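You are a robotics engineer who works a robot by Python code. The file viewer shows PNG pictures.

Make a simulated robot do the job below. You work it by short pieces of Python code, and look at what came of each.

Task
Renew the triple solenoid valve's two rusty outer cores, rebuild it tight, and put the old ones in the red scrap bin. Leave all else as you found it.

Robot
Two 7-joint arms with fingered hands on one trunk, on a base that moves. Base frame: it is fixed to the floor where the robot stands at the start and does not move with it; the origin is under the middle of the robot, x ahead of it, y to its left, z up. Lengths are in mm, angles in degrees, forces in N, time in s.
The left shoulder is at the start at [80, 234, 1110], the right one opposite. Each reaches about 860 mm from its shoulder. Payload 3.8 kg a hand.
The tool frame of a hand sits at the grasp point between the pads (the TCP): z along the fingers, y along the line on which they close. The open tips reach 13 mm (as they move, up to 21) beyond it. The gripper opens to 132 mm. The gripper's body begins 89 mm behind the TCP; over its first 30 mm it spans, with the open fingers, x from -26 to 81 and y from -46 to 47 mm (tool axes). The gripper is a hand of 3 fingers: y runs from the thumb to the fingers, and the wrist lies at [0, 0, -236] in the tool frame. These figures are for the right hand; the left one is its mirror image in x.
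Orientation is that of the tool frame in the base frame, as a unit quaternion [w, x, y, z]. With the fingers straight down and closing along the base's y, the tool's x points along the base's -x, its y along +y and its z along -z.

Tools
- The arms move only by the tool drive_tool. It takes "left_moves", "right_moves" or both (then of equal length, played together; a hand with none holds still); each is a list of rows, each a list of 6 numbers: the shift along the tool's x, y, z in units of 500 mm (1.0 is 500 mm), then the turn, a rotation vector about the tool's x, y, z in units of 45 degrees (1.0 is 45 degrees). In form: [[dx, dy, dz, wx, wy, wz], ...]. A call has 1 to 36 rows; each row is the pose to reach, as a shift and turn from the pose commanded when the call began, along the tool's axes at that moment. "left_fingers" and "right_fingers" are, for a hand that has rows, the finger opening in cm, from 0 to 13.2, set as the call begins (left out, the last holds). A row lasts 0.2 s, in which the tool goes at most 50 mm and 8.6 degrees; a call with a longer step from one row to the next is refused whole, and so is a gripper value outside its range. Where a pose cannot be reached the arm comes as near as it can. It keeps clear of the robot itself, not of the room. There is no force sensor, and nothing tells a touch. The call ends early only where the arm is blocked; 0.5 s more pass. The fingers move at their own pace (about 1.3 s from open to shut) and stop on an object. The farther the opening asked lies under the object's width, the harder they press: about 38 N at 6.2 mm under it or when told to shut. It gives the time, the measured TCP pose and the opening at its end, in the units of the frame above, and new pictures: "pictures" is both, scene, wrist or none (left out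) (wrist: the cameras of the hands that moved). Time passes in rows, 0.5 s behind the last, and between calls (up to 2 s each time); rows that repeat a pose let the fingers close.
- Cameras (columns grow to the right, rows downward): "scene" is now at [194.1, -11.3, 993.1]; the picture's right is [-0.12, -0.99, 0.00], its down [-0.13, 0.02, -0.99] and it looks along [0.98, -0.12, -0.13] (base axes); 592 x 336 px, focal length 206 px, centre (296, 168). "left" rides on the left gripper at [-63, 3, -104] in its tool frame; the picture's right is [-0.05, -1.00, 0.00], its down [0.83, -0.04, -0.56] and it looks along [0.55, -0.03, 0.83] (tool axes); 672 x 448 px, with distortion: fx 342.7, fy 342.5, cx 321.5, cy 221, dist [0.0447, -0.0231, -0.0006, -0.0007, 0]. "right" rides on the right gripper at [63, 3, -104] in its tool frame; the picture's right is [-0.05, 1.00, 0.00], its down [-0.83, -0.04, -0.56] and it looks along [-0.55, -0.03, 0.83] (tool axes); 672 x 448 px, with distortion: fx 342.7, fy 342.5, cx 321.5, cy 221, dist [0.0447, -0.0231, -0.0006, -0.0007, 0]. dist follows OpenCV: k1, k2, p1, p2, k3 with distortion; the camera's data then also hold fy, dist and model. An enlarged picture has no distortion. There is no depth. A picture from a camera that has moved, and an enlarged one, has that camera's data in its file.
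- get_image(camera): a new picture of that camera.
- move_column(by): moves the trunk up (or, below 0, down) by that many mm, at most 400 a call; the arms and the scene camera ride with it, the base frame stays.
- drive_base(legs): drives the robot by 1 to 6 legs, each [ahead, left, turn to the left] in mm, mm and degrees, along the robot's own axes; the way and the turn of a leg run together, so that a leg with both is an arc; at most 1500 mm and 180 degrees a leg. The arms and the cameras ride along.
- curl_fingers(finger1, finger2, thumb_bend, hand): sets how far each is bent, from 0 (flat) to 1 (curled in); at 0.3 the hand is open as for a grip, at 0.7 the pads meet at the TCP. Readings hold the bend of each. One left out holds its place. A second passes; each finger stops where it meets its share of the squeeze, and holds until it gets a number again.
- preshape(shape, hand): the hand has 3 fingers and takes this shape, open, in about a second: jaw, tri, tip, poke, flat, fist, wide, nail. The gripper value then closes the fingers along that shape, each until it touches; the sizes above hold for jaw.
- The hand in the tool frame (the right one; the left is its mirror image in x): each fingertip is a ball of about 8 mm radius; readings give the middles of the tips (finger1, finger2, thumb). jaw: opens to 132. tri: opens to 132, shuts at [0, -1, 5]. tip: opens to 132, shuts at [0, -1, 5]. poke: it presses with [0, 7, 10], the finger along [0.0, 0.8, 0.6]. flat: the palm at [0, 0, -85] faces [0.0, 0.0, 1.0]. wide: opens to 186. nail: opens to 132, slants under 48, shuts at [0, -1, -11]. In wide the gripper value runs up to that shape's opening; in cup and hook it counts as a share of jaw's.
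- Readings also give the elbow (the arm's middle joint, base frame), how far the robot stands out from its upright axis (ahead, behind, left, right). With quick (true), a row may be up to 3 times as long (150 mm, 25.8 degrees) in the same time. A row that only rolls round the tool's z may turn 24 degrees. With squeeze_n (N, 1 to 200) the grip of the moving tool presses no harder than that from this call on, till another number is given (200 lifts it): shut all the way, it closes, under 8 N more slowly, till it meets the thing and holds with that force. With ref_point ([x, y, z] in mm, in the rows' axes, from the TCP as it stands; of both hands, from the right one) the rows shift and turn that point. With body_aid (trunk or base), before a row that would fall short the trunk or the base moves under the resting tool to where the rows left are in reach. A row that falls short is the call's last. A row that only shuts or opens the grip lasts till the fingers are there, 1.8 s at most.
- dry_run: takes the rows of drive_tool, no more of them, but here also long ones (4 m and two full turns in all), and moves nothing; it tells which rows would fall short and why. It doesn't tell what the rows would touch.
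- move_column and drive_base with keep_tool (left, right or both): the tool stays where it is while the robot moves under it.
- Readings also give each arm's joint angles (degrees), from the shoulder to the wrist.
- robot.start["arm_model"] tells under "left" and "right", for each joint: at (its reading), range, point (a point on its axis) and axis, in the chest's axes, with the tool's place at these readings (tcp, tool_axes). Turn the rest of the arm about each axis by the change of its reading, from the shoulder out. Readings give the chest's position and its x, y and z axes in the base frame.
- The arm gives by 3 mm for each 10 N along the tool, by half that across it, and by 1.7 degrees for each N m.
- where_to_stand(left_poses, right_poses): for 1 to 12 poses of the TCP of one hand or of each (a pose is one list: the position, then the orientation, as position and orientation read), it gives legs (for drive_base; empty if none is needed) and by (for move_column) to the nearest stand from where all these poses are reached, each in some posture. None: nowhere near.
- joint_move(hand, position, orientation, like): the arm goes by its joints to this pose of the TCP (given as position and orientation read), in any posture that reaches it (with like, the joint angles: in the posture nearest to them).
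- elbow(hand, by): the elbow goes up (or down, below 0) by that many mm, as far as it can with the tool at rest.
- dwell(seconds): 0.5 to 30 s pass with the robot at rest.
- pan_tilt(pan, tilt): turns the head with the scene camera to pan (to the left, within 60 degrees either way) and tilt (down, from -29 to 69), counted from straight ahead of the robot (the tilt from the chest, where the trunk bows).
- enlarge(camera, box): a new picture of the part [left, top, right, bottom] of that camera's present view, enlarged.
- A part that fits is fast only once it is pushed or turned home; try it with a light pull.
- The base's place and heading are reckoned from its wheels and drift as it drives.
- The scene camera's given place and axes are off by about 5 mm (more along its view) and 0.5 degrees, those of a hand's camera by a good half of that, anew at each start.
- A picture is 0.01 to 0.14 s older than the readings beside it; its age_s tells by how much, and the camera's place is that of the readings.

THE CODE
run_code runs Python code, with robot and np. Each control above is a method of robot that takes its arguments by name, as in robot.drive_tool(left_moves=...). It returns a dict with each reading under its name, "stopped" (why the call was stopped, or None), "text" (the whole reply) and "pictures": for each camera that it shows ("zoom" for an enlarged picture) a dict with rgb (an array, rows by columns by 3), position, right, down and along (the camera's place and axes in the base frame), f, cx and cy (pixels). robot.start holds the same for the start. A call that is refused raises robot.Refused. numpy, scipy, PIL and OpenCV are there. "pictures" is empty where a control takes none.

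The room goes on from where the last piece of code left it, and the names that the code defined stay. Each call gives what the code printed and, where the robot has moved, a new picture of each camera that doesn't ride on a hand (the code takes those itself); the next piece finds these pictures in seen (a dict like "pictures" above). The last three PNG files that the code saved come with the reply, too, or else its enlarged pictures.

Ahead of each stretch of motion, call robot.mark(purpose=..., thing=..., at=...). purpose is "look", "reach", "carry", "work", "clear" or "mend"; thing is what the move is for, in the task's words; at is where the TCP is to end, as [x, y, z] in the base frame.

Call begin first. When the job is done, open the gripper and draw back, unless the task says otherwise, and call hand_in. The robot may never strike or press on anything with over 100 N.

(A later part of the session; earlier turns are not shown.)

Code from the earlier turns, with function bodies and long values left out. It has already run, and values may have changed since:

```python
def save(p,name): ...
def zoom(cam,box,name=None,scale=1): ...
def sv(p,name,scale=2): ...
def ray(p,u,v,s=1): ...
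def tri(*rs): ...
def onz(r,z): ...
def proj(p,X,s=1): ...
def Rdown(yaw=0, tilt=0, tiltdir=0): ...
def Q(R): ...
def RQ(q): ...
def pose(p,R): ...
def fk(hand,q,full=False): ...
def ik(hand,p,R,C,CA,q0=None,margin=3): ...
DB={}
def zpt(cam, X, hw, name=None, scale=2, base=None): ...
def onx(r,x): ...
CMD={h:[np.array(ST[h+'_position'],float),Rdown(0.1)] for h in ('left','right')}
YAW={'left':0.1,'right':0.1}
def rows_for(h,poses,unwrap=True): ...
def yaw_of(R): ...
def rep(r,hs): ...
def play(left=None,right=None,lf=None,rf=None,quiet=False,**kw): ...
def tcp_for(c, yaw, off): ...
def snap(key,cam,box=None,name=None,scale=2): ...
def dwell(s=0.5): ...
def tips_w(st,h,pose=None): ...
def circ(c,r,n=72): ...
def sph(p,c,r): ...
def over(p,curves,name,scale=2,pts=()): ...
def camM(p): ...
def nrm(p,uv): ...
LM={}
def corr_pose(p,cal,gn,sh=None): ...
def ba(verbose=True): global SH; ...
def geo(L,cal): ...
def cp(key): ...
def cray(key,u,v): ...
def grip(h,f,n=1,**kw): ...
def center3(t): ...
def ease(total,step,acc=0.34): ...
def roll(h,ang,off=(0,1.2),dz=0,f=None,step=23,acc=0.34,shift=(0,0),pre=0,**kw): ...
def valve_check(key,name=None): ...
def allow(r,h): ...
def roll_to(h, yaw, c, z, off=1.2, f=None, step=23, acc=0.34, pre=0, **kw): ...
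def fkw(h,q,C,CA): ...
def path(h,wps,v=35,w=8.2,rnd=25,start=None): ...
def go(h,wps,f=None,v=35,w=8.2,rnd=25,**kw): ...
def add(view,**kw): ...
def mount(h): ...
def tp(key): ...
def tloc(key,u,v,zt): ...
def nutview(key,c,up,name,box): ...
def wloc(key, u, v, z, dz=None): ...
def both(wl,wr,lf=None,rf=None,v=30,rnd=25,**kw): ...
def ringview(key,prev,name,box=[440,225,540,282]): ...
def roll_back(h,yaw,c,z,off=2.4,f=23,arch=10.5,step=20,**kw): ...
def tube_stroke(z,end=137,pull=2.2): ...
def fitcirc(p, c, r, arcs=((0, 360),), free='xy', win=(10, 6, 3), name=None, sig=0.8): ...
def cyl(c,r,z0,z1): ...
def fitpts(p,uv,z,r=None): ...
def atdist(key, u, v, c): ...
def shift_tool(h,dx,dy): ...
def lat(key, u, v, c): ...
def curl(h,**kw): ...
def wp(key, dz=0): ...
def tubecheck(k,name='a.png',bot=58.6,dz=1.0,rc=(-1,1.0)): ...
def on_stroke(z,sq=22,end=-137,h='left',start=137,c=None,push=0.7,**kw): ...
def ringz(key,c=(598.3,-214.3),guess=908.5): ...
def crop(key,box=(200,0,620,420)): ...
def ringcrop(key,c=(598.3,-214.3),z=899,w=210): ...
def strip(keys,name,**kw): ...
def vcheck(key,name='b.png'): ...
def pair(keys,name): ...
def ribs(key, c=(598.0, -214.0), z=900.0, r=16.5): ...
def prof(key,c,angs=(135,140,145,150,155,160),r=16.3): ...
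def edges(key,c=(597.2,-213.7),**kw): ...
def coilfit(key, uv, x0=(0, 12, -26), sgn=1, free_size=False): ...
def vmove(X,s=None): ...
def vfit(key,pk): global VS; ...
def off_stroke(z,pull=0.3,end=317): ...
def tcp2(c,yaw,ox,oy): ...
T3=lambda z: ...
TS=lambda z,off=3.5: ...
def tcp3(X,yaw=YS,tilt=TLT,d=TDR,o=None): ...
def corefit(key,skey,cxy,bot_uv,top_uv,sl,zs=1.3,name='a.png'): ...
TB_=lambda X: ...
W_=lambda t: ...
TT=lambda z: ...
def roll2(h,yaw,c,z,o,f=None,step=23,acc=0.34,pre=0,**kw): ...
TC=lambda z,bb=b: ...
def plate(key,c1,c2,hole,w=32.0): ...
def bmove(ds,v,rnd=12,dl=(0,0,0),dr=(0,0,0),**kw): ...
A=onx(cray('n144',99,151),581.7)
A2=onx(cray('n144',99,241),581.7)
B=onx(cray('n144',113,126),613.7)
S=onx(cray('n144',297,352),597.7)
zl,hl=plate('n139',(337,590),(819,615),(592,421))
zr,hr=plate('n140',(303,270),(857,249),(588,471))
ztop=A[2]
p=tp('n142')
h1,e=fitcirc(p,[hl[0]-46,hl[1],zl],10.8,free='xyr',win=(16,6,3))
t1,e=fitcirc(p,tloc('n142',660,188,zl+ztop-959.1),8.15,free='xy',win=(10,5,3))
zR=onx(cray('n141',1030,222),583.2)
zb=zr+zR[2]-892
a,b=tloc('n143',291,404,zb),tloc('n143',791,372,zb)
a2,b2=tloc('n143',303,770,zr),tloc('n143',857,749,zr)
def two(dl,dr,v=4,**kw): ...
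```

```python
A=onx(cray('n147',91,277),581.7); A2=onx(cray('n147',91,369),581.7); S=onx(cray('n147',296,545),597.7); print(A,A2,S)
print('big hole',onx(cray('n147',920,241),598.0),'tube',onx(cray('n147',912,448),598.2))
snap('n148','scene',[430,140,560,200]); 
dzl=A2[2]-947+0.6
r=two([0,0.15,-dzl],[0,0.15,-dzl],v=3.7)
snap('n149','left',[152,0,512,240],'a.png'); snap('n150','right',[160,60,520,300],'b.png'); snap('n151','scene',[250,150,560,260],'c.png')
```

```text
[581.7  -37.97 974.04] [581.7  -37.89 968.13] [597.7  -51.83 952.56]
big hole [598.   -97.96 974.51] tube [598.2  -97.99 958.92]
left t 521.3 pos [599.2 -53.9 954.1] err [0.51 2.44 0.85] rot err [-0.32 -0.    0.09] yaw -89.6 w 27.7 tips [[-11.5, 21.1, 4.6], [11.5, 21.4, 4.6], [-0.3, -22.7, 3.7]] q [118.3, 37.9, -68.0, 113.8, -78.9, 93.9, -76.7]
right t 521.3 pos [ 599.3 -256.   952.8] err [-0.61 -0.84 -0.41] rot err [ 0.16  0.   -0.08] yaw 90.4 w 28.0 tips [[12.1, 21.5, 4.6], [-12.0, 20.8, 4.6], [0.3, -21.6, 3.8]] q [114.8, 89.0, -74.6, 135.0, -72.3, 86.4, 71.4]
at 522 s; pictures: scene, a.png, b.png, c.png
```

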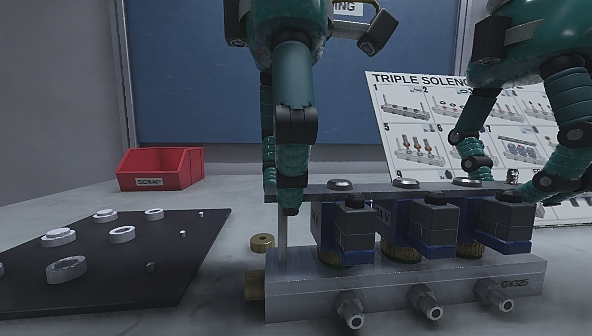

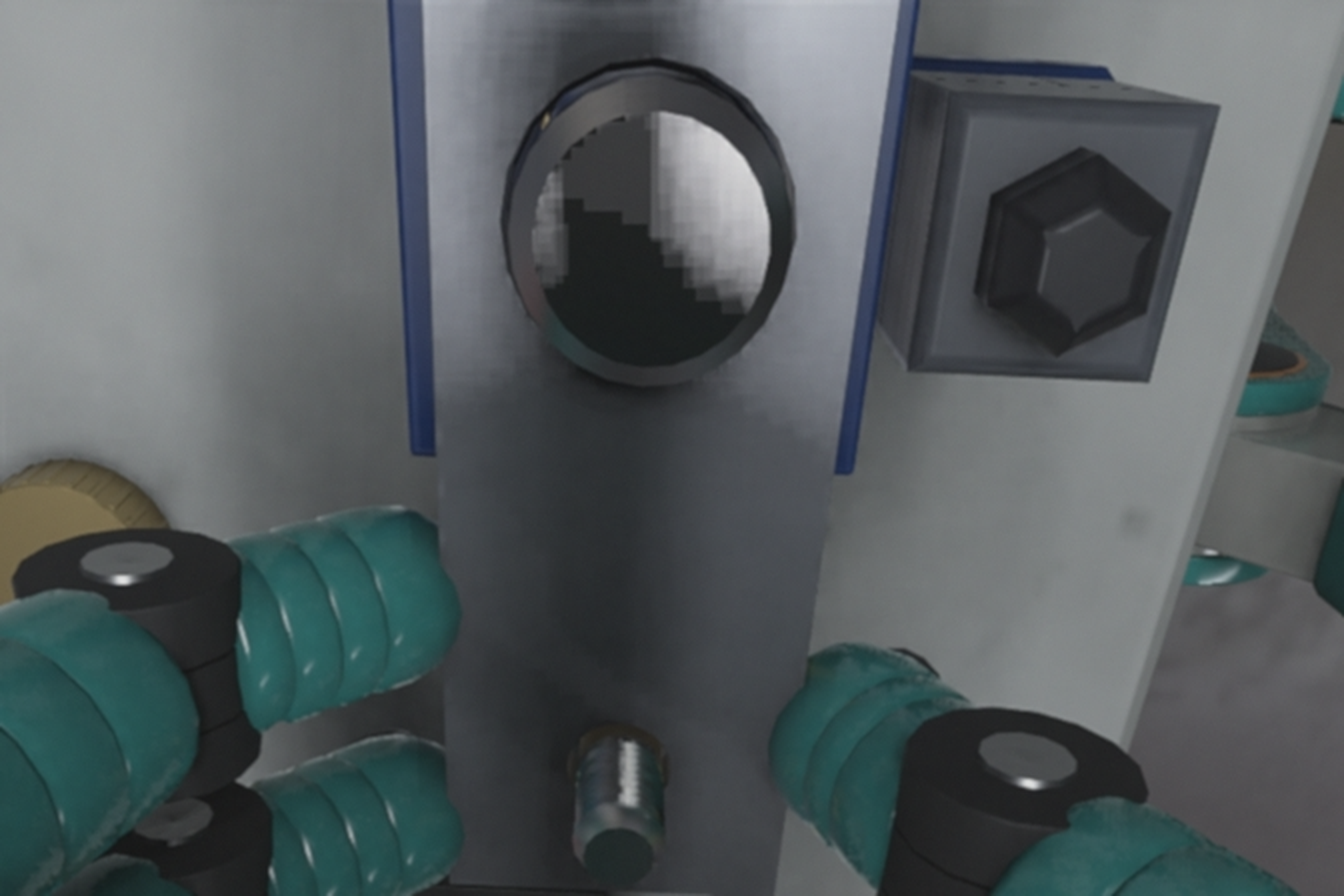

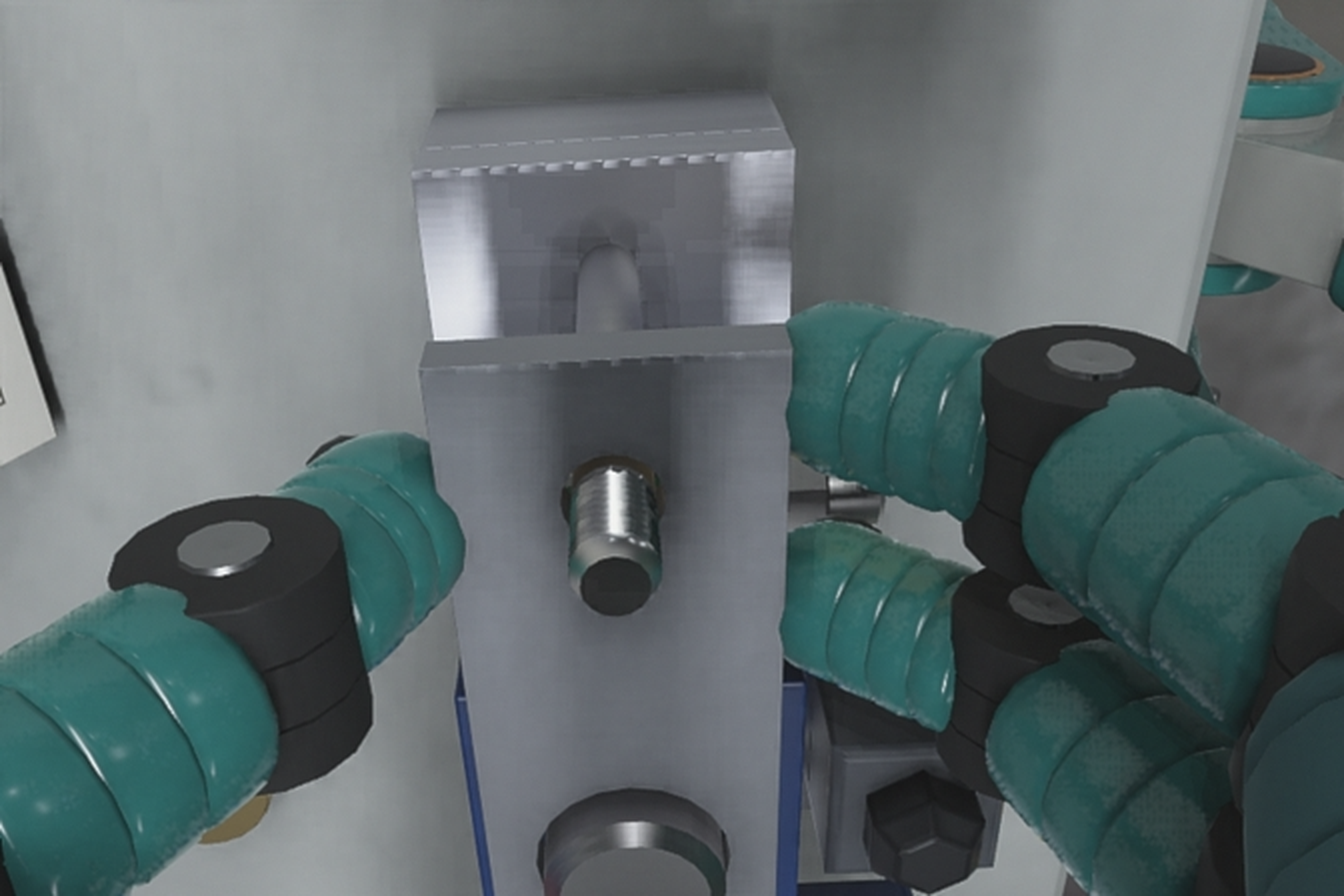

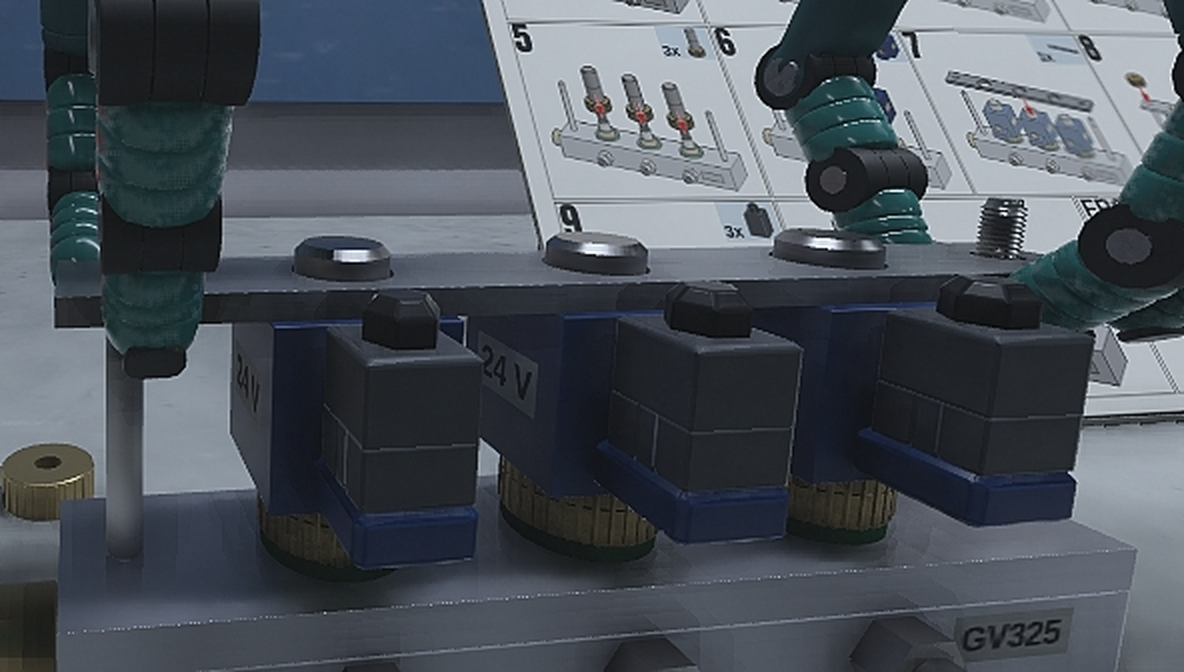

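```python
robot.mark(purpose='clear',thing='bridge',at=list(CMD['right'][0]+[0,0,38]))
pl,Rl=CMD['left']; pr,Rr=CMD['right']
r=play(left=[(pl,Rl),(pl,Rl),(pl+[0,0,6],Rl),(pl+[0,0,22],Rl)],right=[(pr,Rr),(pr,Rr),(pr+[0,0,6],Rr),(pr+[0,0,22],Rr)],lf=44,rf=44,quiet=True)
NRB=np.array([681.7,-151.6]); NLB=np.array([682.7,-32.3])
robot.mark(purpose='reach',thing='right thumb nut',at=list(tcp_for([*NRB,876],180,1.2)))
PL=path('left',[(pl+[2,4,42],-86),([660,75,1000],0)],v=[18,25],rnd=8)
PR=path('right',[(pr+[3,3,42],94),(tcp_for([*NRB,990],180,1.2),170),(tcp_for([*NRB,950],180,1.2),180),(tcp_for([*NRB,905],180,1.2),180)],v=[18,25,22,16],rnd=12)
print(len(PL),len(PR))
r=play(left=PL,right=PR)
snap('n152','right',[205,80,475,260],'a.png'); snap('n153','scene',[250,160,560,334],'b.png')
```

```text
13 16
left t 528.3 pos [ 660.9   76.9 1000.2] err [0.9 1.9 0.2] rot err [ 0.23 -0.11 -0.11] yaw 0.0 w 44.0 tips [[-12.0, 29.9, 5.1], [11.8, 29.8, 5.0], [0.2, -31.5, 4.0]] q [121.1, 62.6, -71.6, 114.8, -71.0, 93.8, -9.4]
right t 528.3 pos [ 682.9 -152.3  904.4] err [ 1.2 -1.9 -0.6] rot err [-0.11  0.11 -0.69] yaw 180.0 w 43.7 tips [[11.9, 29.7, 5.5], [-12.2, 29.7, 5.4], [-0.1, -31.4, 4.2]] q [107.8, 61.6, -73.1, 114.8, -83.7, 88.5, -12.1]
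at 528 s; pictures: scene, a.png, b.png
```

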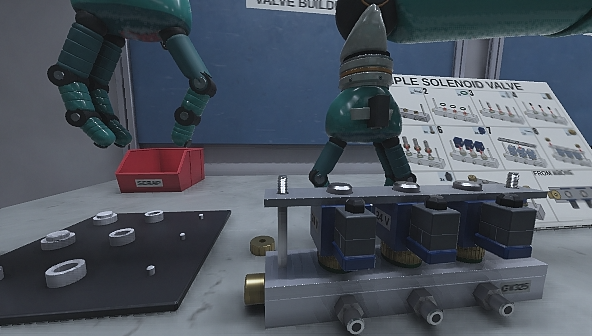

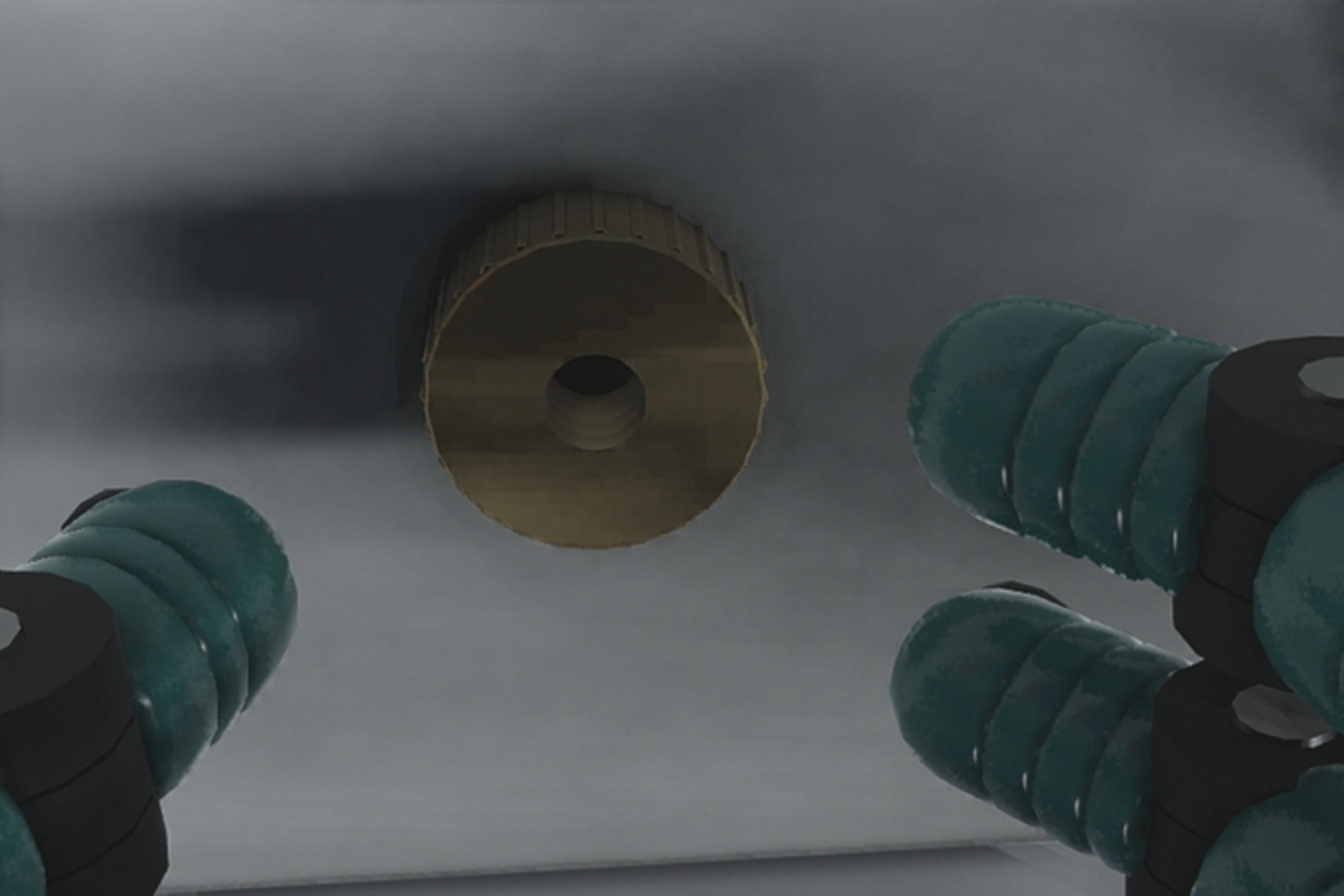

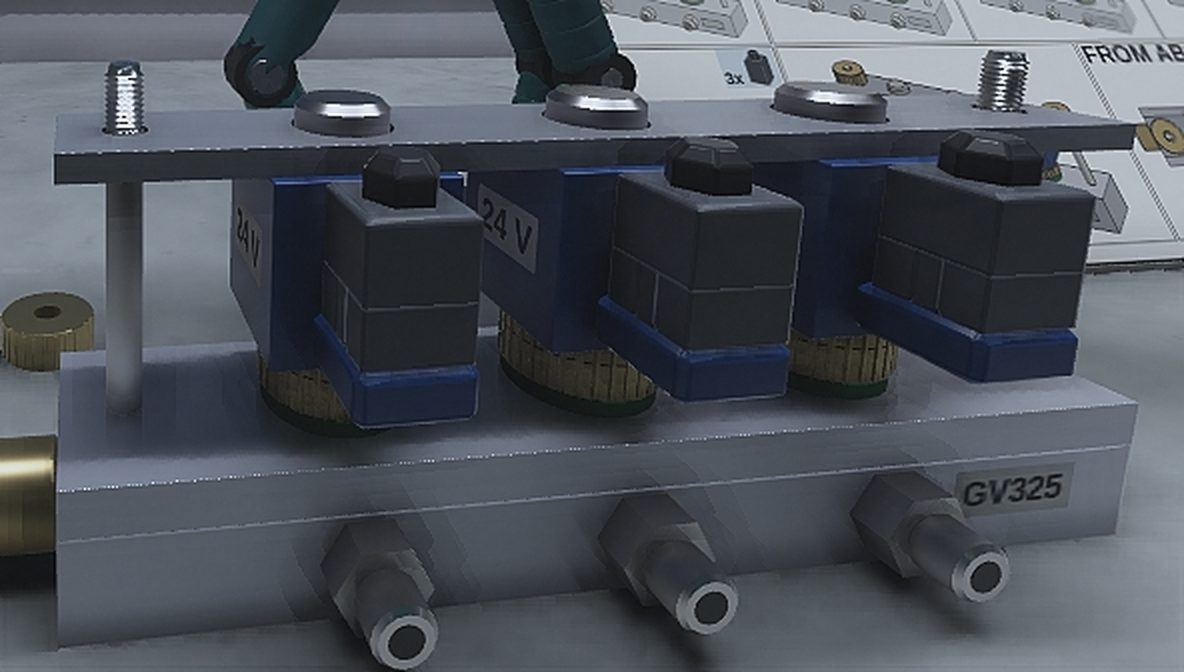

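```python
p=tp('n152'); z0=904.6-872.7
g=tloc('n152',596,402,z0)
xn,e=fitcirc(p,g,14.7,free='xyr',win=(10,5,3)); print(g,xn,e)
p1=shift_tool('right',xn[0],xn[1]-1.2)
r=go('right',[([p1[0],p1[1],893],180),([p1[0],p1[1],876.0],180)],v=[8,7],rnd=2)
snap('n154','right',[205,110,475,290]); p=tp('n154')
x2,e=fitcirc(p,[0,1.2,3],xn[3],free='xyz',win=(20,8,3),name='a.png'); print(x2,e)
```

```text
[ 1.04  0.24 31.9 ] [ 0.9   0.1  31.9  14.18] 0.23
right t 529.7 pos [ 684.3 -151.6  874.6] err [ 1.7 -2.3 -1.4] rot err [-0.11  0.23 -0.11] yaw 180.0 w 43.7 tips [[11.9, 29.7, 5.5], [-12.2, 29.7, 5.4], [-0.1, -31.4, 4.2]] q [106.3, 60.6, -75.8, 114.9, -86.7, 85.6, -12.1]
[-0.    3.21  3.42 14.18] 0.26
at 530 s; pictures: scene, a.png
```

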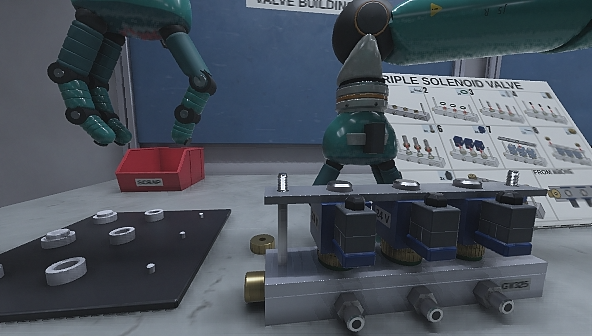

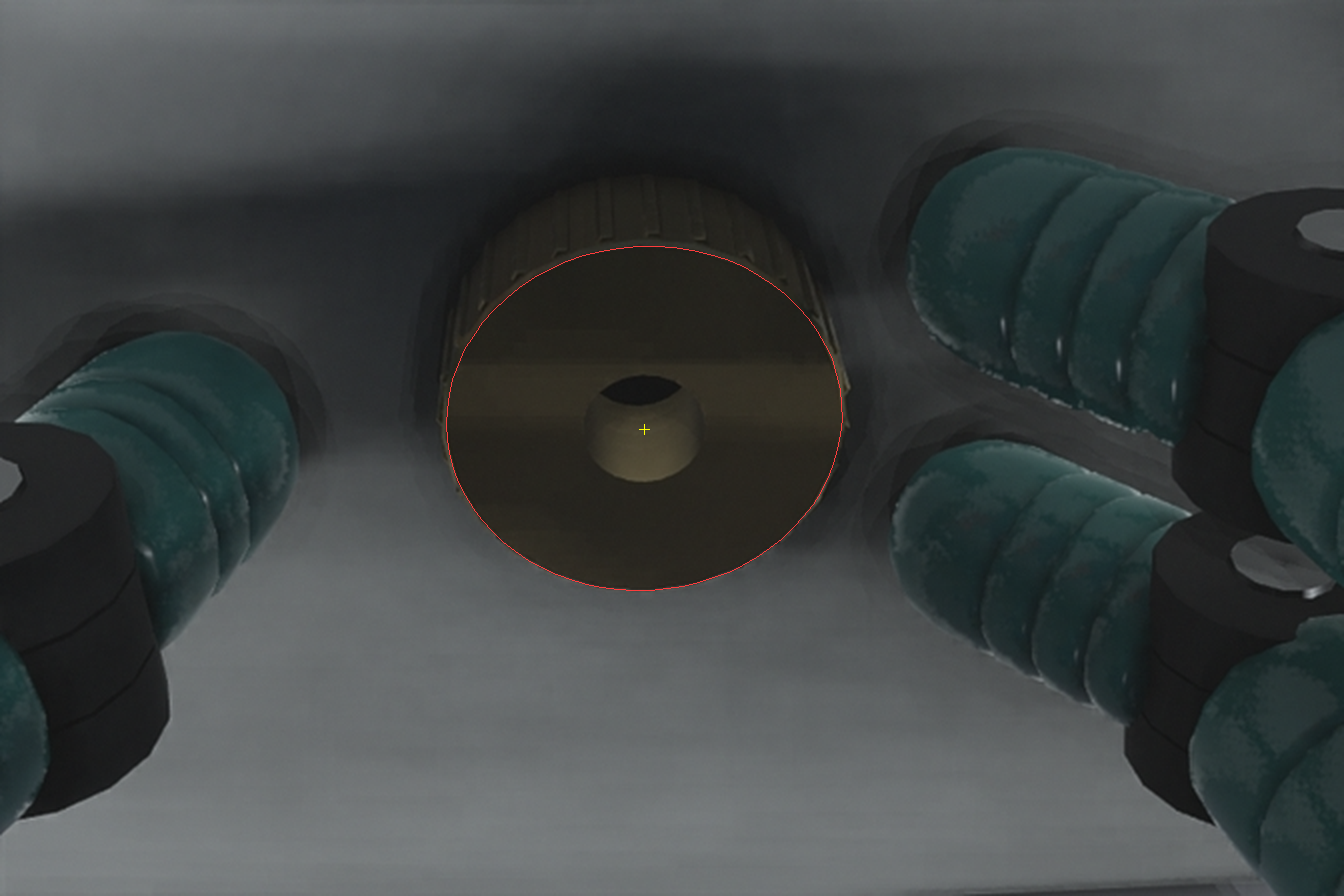

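```python
print(CMD['right'][0], YAW, CMD['left'][0])
k=snap('N100','right',[205,110,475,290],'n100.png')
```

```text
[ 682.6 -149.3  876. ] {'left': np.float64(0.0), 'right': np.float64(180.0)} [ 660.   75. 1000.]
at 530 s; pictures: n100.png
```

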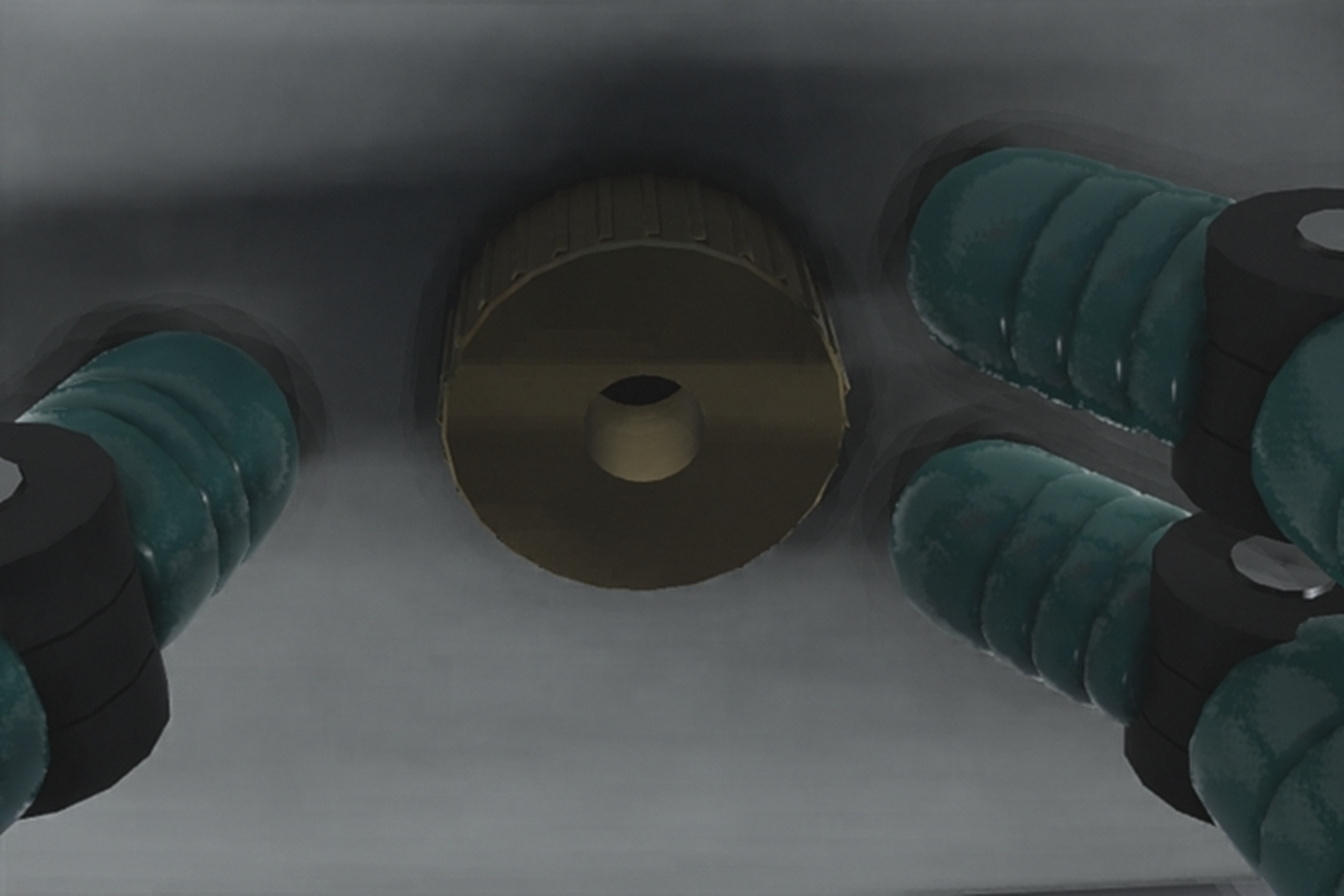

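```python
p=shift_tool('right',0,2.0)+[0,0,-0.6]
robot.mark(purpose='reach',thing='right thumb nut',at=list(map(float,p)))
r=play(right=[(p,CMD['right'][1])]*2,rf=0,squeeze_n=18)
print(center3(r['right_fingertips']))
snap('N101','right',[205,110,475,290],'n101.png')
print(fitcirc(tp('N101'),[0,1.2,2.8],14.18,free='xyz',name='n101f.png'))
```

```text
right t 530.6 pos [ 684.  -152.3  874.2] err [ 1.4 -1.  -1.2] rot err [-0.11  0.23 -0.11] yaw 180.0 w 25.7 tips [[11.9, 21.1, 4.7], [-11.2, 19.7, 4.6], [0.2, -20.4, 4.0]] q [106.2, 60.9, -75.7, 115.1, -86.6, 85.5, -12.3]
(array([1.49, 1.64]), np.float64(22.073944502763013))
(array([ 0.26,  0.9 ,  2.96, 14.18]), 0.27)
at 531 s; pictures: scene, n101.png, n101f.png
```

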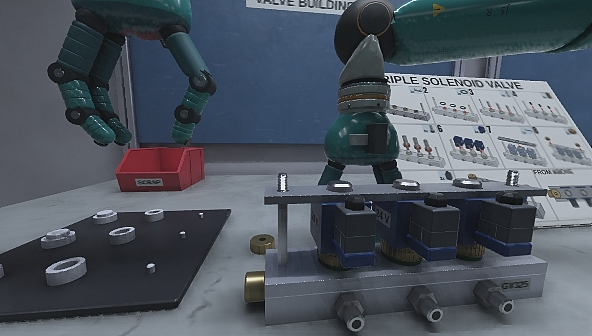

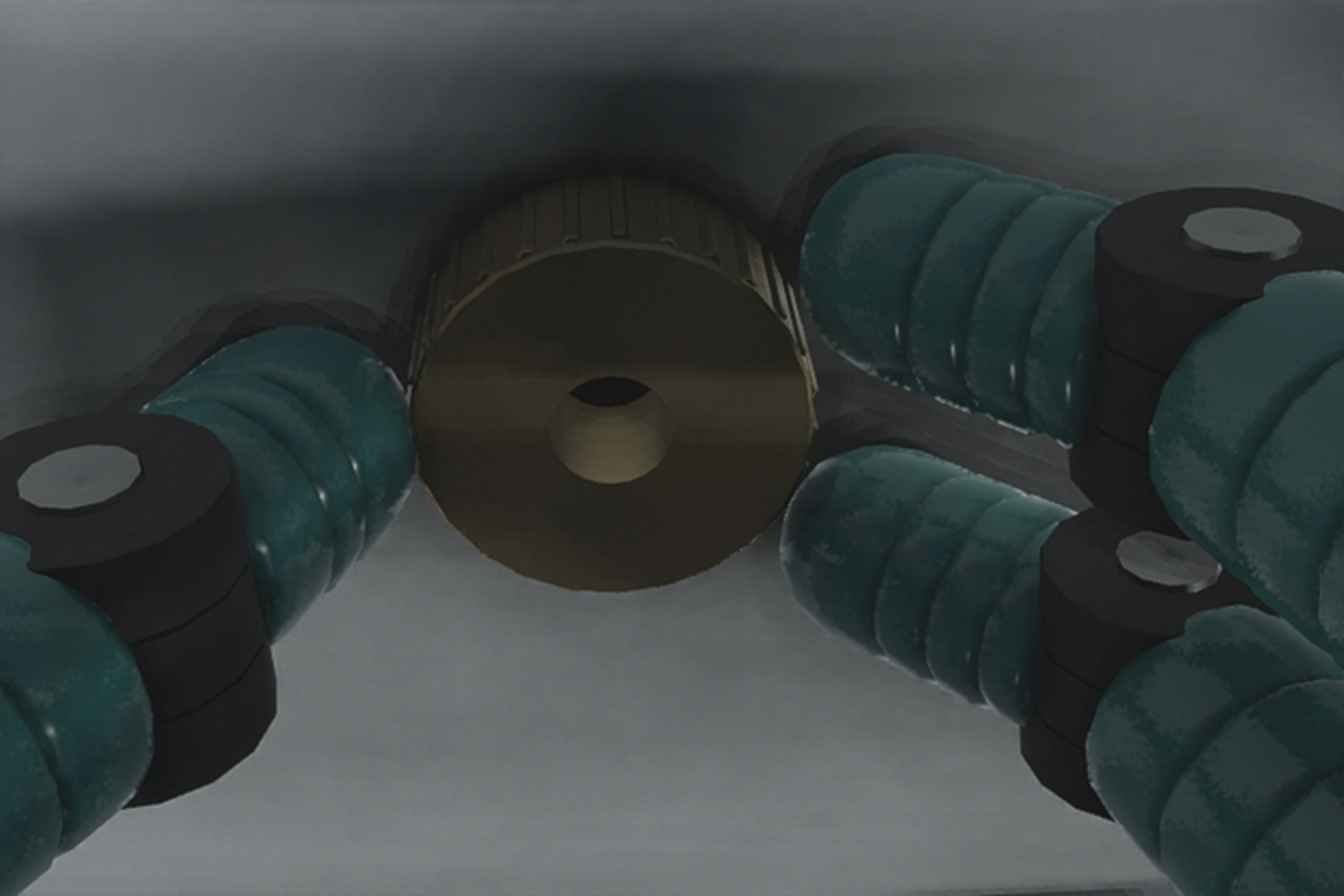

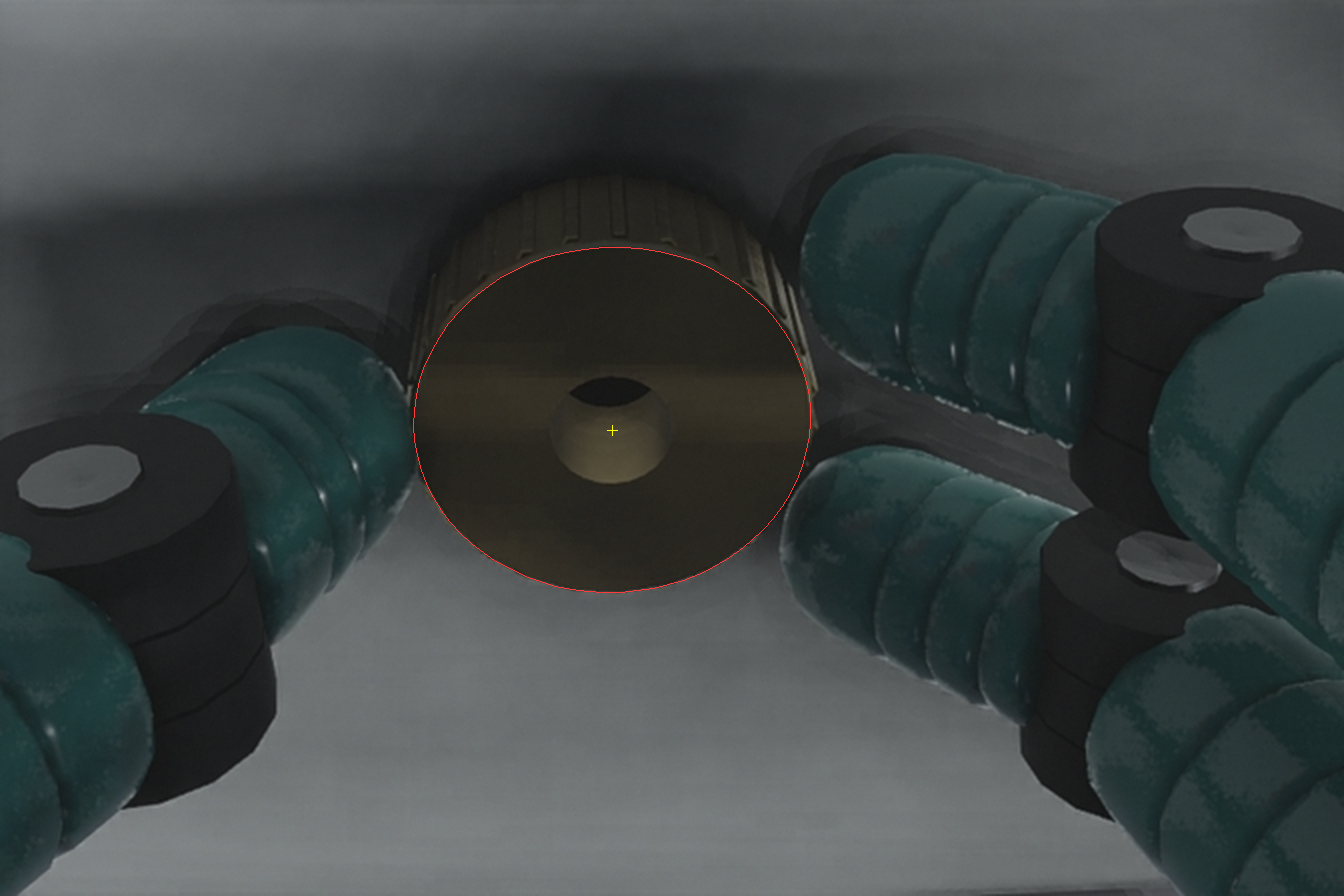

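```python
SR=np.array([598.2,-259.0])
e=tcp_for([SR[0],SR[1],989],332,1.2)
robot.mark(purpose='carry',thing='right thumb nut',at=list(map(float,e)))
p0=CMD['right'][0].copy()
r=go('right',[(p0+[0,0,20],182),(p0+[0,0,60],200),([674,-162,1003],245),([e[0]+4,e[1]+5,1003],322),(e,332)],v=[14,25,35,35,12],rnd=25)
snap('N102','right',[205,110,475,290],'n102.png')
print(fitcirc(tp('N102'),[0,1.2,2.8],14.18,free='xyz'))
snap('N102w','right',None,'n102w.png')
nutview('N102s',vmove(LM['studR']),21,'n102s.png',[470,125,570,202])
```

```text
right t 535.3 pos [ 598.2 -260.8  989.1] err [ 0.56 -0.74  0.1 ] rot err [-0.06  0.25 -0.38] yaw 332.0 w 20.2 tips [[11.9, 18.6, 4.5], [-11.9, 16.4, 4.6], [-0.4, -16.8, 4.2]] q [102.0, 86.9, -52.3, 132.5, -68.3, 97.6, -168.8]
(array([ 1.44,  2.29,  0.92, 14.18]), 0.51)
at 535 s; pictures: scene, n102.png, n102w.png, n102s.png
```

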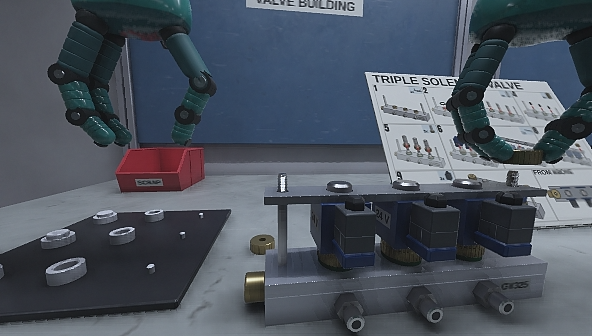

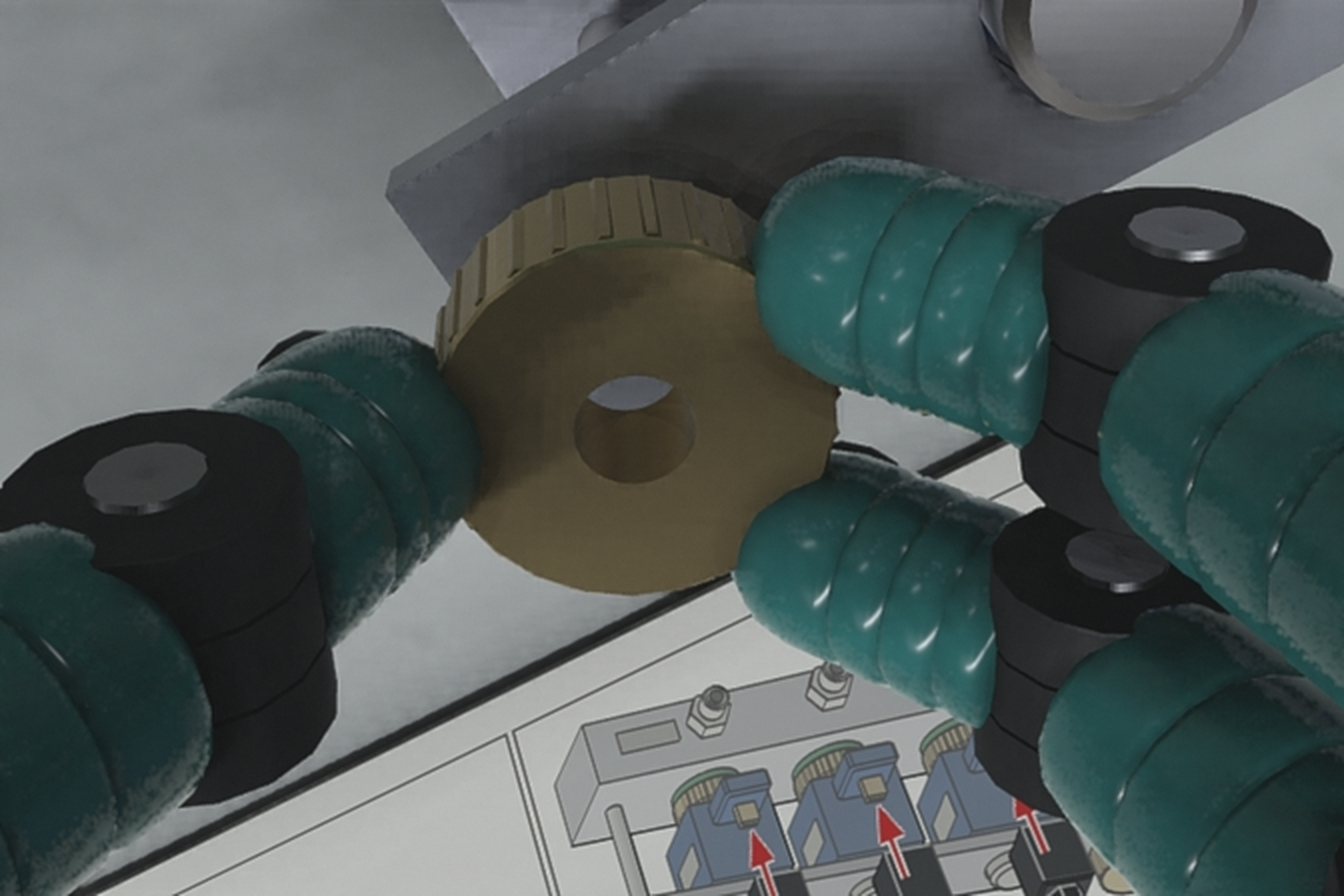

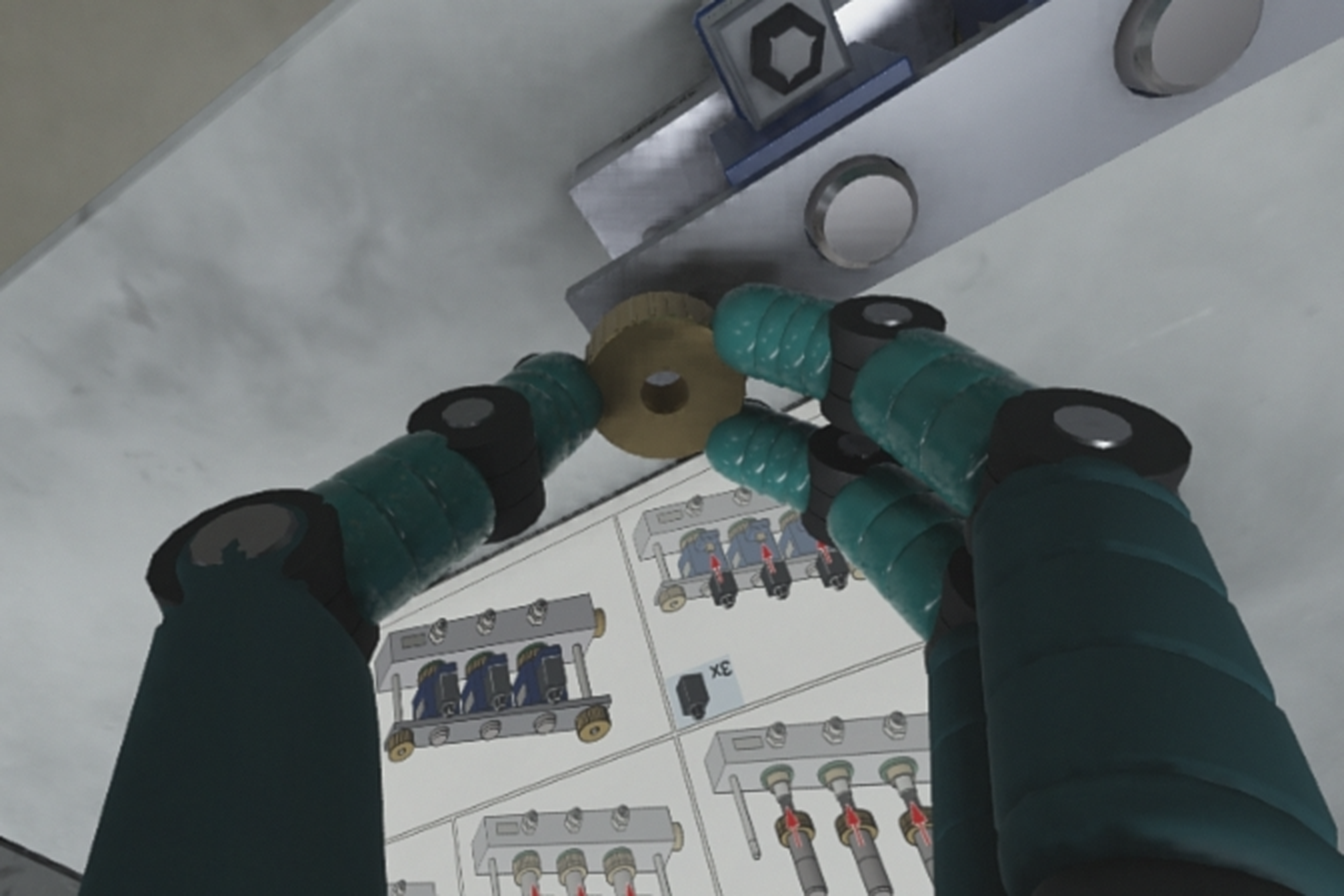

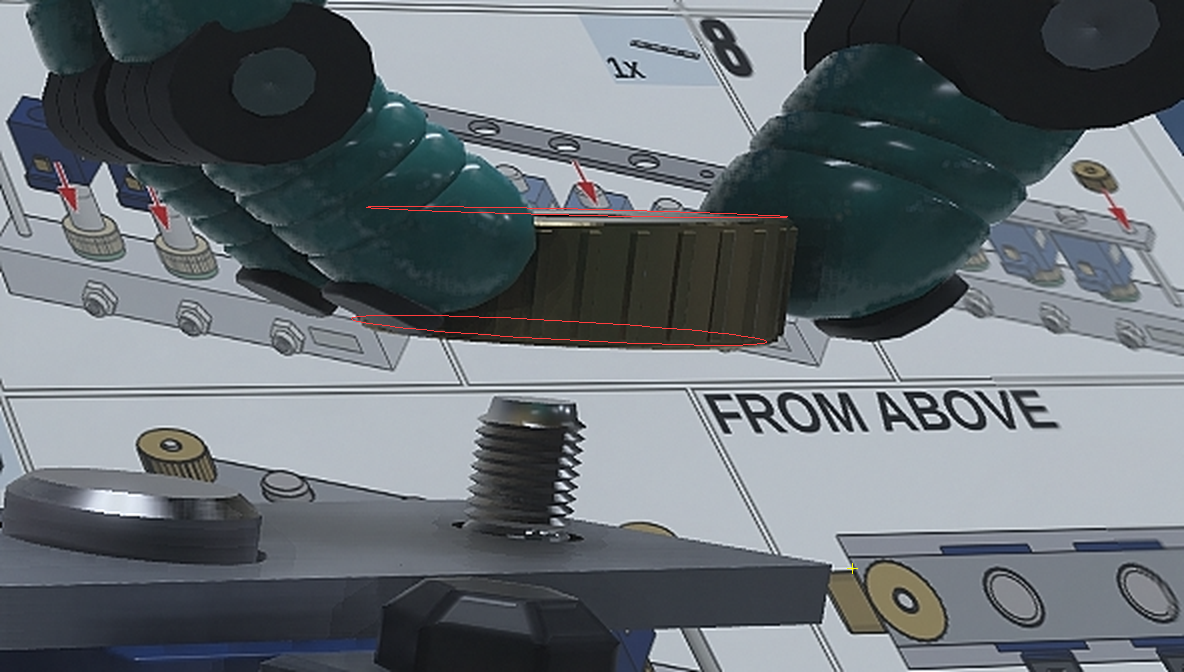

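```python
P=tp('N102')
print('hole',fitcirc(P,[0.5,2.3,2.8],4.3,free='xy',win=(8,4,3)))
xn,res=fitcirc(P,[0.5,2.3,2.8],14.18,arcs=((-75,15),(150,250)),free='xyz',win=(8,4,3),name='a.png'); print(xn,res)
print({k:np.round(vmove(v),1) for k,v in LM.items()})
Pw=tp('N102w')
pc,R=CMD['right']
tr=vmove(LM['tubeR']); 
print('tubeR in tool (pred)',R.inv().apply(tr+[-1,1,0]-pc),'stud',R.inv().apply(vmove(LM['studR'])+[-1,1,0]-pc))
snap('N102b','right',[260,50,500,210],'b.png')
print(DB['N102s']['rgb'].shape)
print('stud top',lat('N102s',535*2,400*2,vmove(LM['studR'])[:2]), lat('N102s',535,400,vmove(LM['studR'])[:2]))
```

```text
hole (array([0.19, 2.46, 2.8 , 4.3 ]), 0.47)
[ 1.99  2.58 -0.01 14.18] 0.28
{'studR': array([ 599.2, -259.9,  967. ]), 'tubeR': array([ 598.8, -213.7,  959.1]), 'tubeM': array([ 598.5, -155.8,  959.1]), 'tubeL': array([598.2, -97.8, 959.1]), 'studL': array([597.7, -51.8, 967. ]), 'bFRT': array([ 583.5, -273.8,  953. ]), 'bFLT': array([581.8, -37.9, 953.1]), 'nozR': array([ 557. , -214.1,  872.4]), 'nozM': array([ 556.5, -156. ,  872.3]), 'nozL': array([556.2, -97.7, 872.1]), 'bodyFRB': array([ 574.9, -273.6,  860.7]), 'bodyFRT': array([ 575.6, -273.8,  891.8]), 'bodyFLB': array([573.6, -38.1, 860.6]), 'pin1': array([637.5,  69.9, 874.8]), 'pin2': array([707.5,  69.5, 874.8]), 'pin3': array([777.3,  69.1, 874.8]), 'cup2': array([707.8, 139.5, 880. ]), 'core1': array([637.5, 139.7, 909.9]), 'core3': array([777.6, 139. , 909.9]), 'st3': array([777.8, 209. , 881.7]), 'st2': array([707.4, 209.3, 881.7]), 'st1': array([637.4, 209.5, 881.7]), 'cardc': array([ 740. , -236.2,  946.5]), 'c1': array([ 576.3, -220.9, 1002.8]), 'c2': array([ 575.9, -211.3, 1035.4]), 'c3': array([ 586.5, -298.9, 1007.2]), 'binFL': array([995.5, 330.9, 860.8]), 'binFR': array([993.4,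 185.8, 860.9]), 'bar1': array([ 855.7, -202. ,  871.4]), 'bar2': array([ 855.4, -142.1,  872.2]), 'bar1f': array([ 792.8, -202.5,  873.7]), 'bar2f': array([ 797.4, -142.1,  871.4]), 'matFR': array([598.1,  29.4, 860.9])}
tubeR in tool (pred) [22.05 41.9  29.87] stud [ 0.04  1.34 21.97]
(336, 592, 3)
stud top (-36.3, 934.79, array([0.81, 0.59])) (0.14, 966.83, array([0.81, 0.59]))
at 535 s; pictures: a.png, b.png
```

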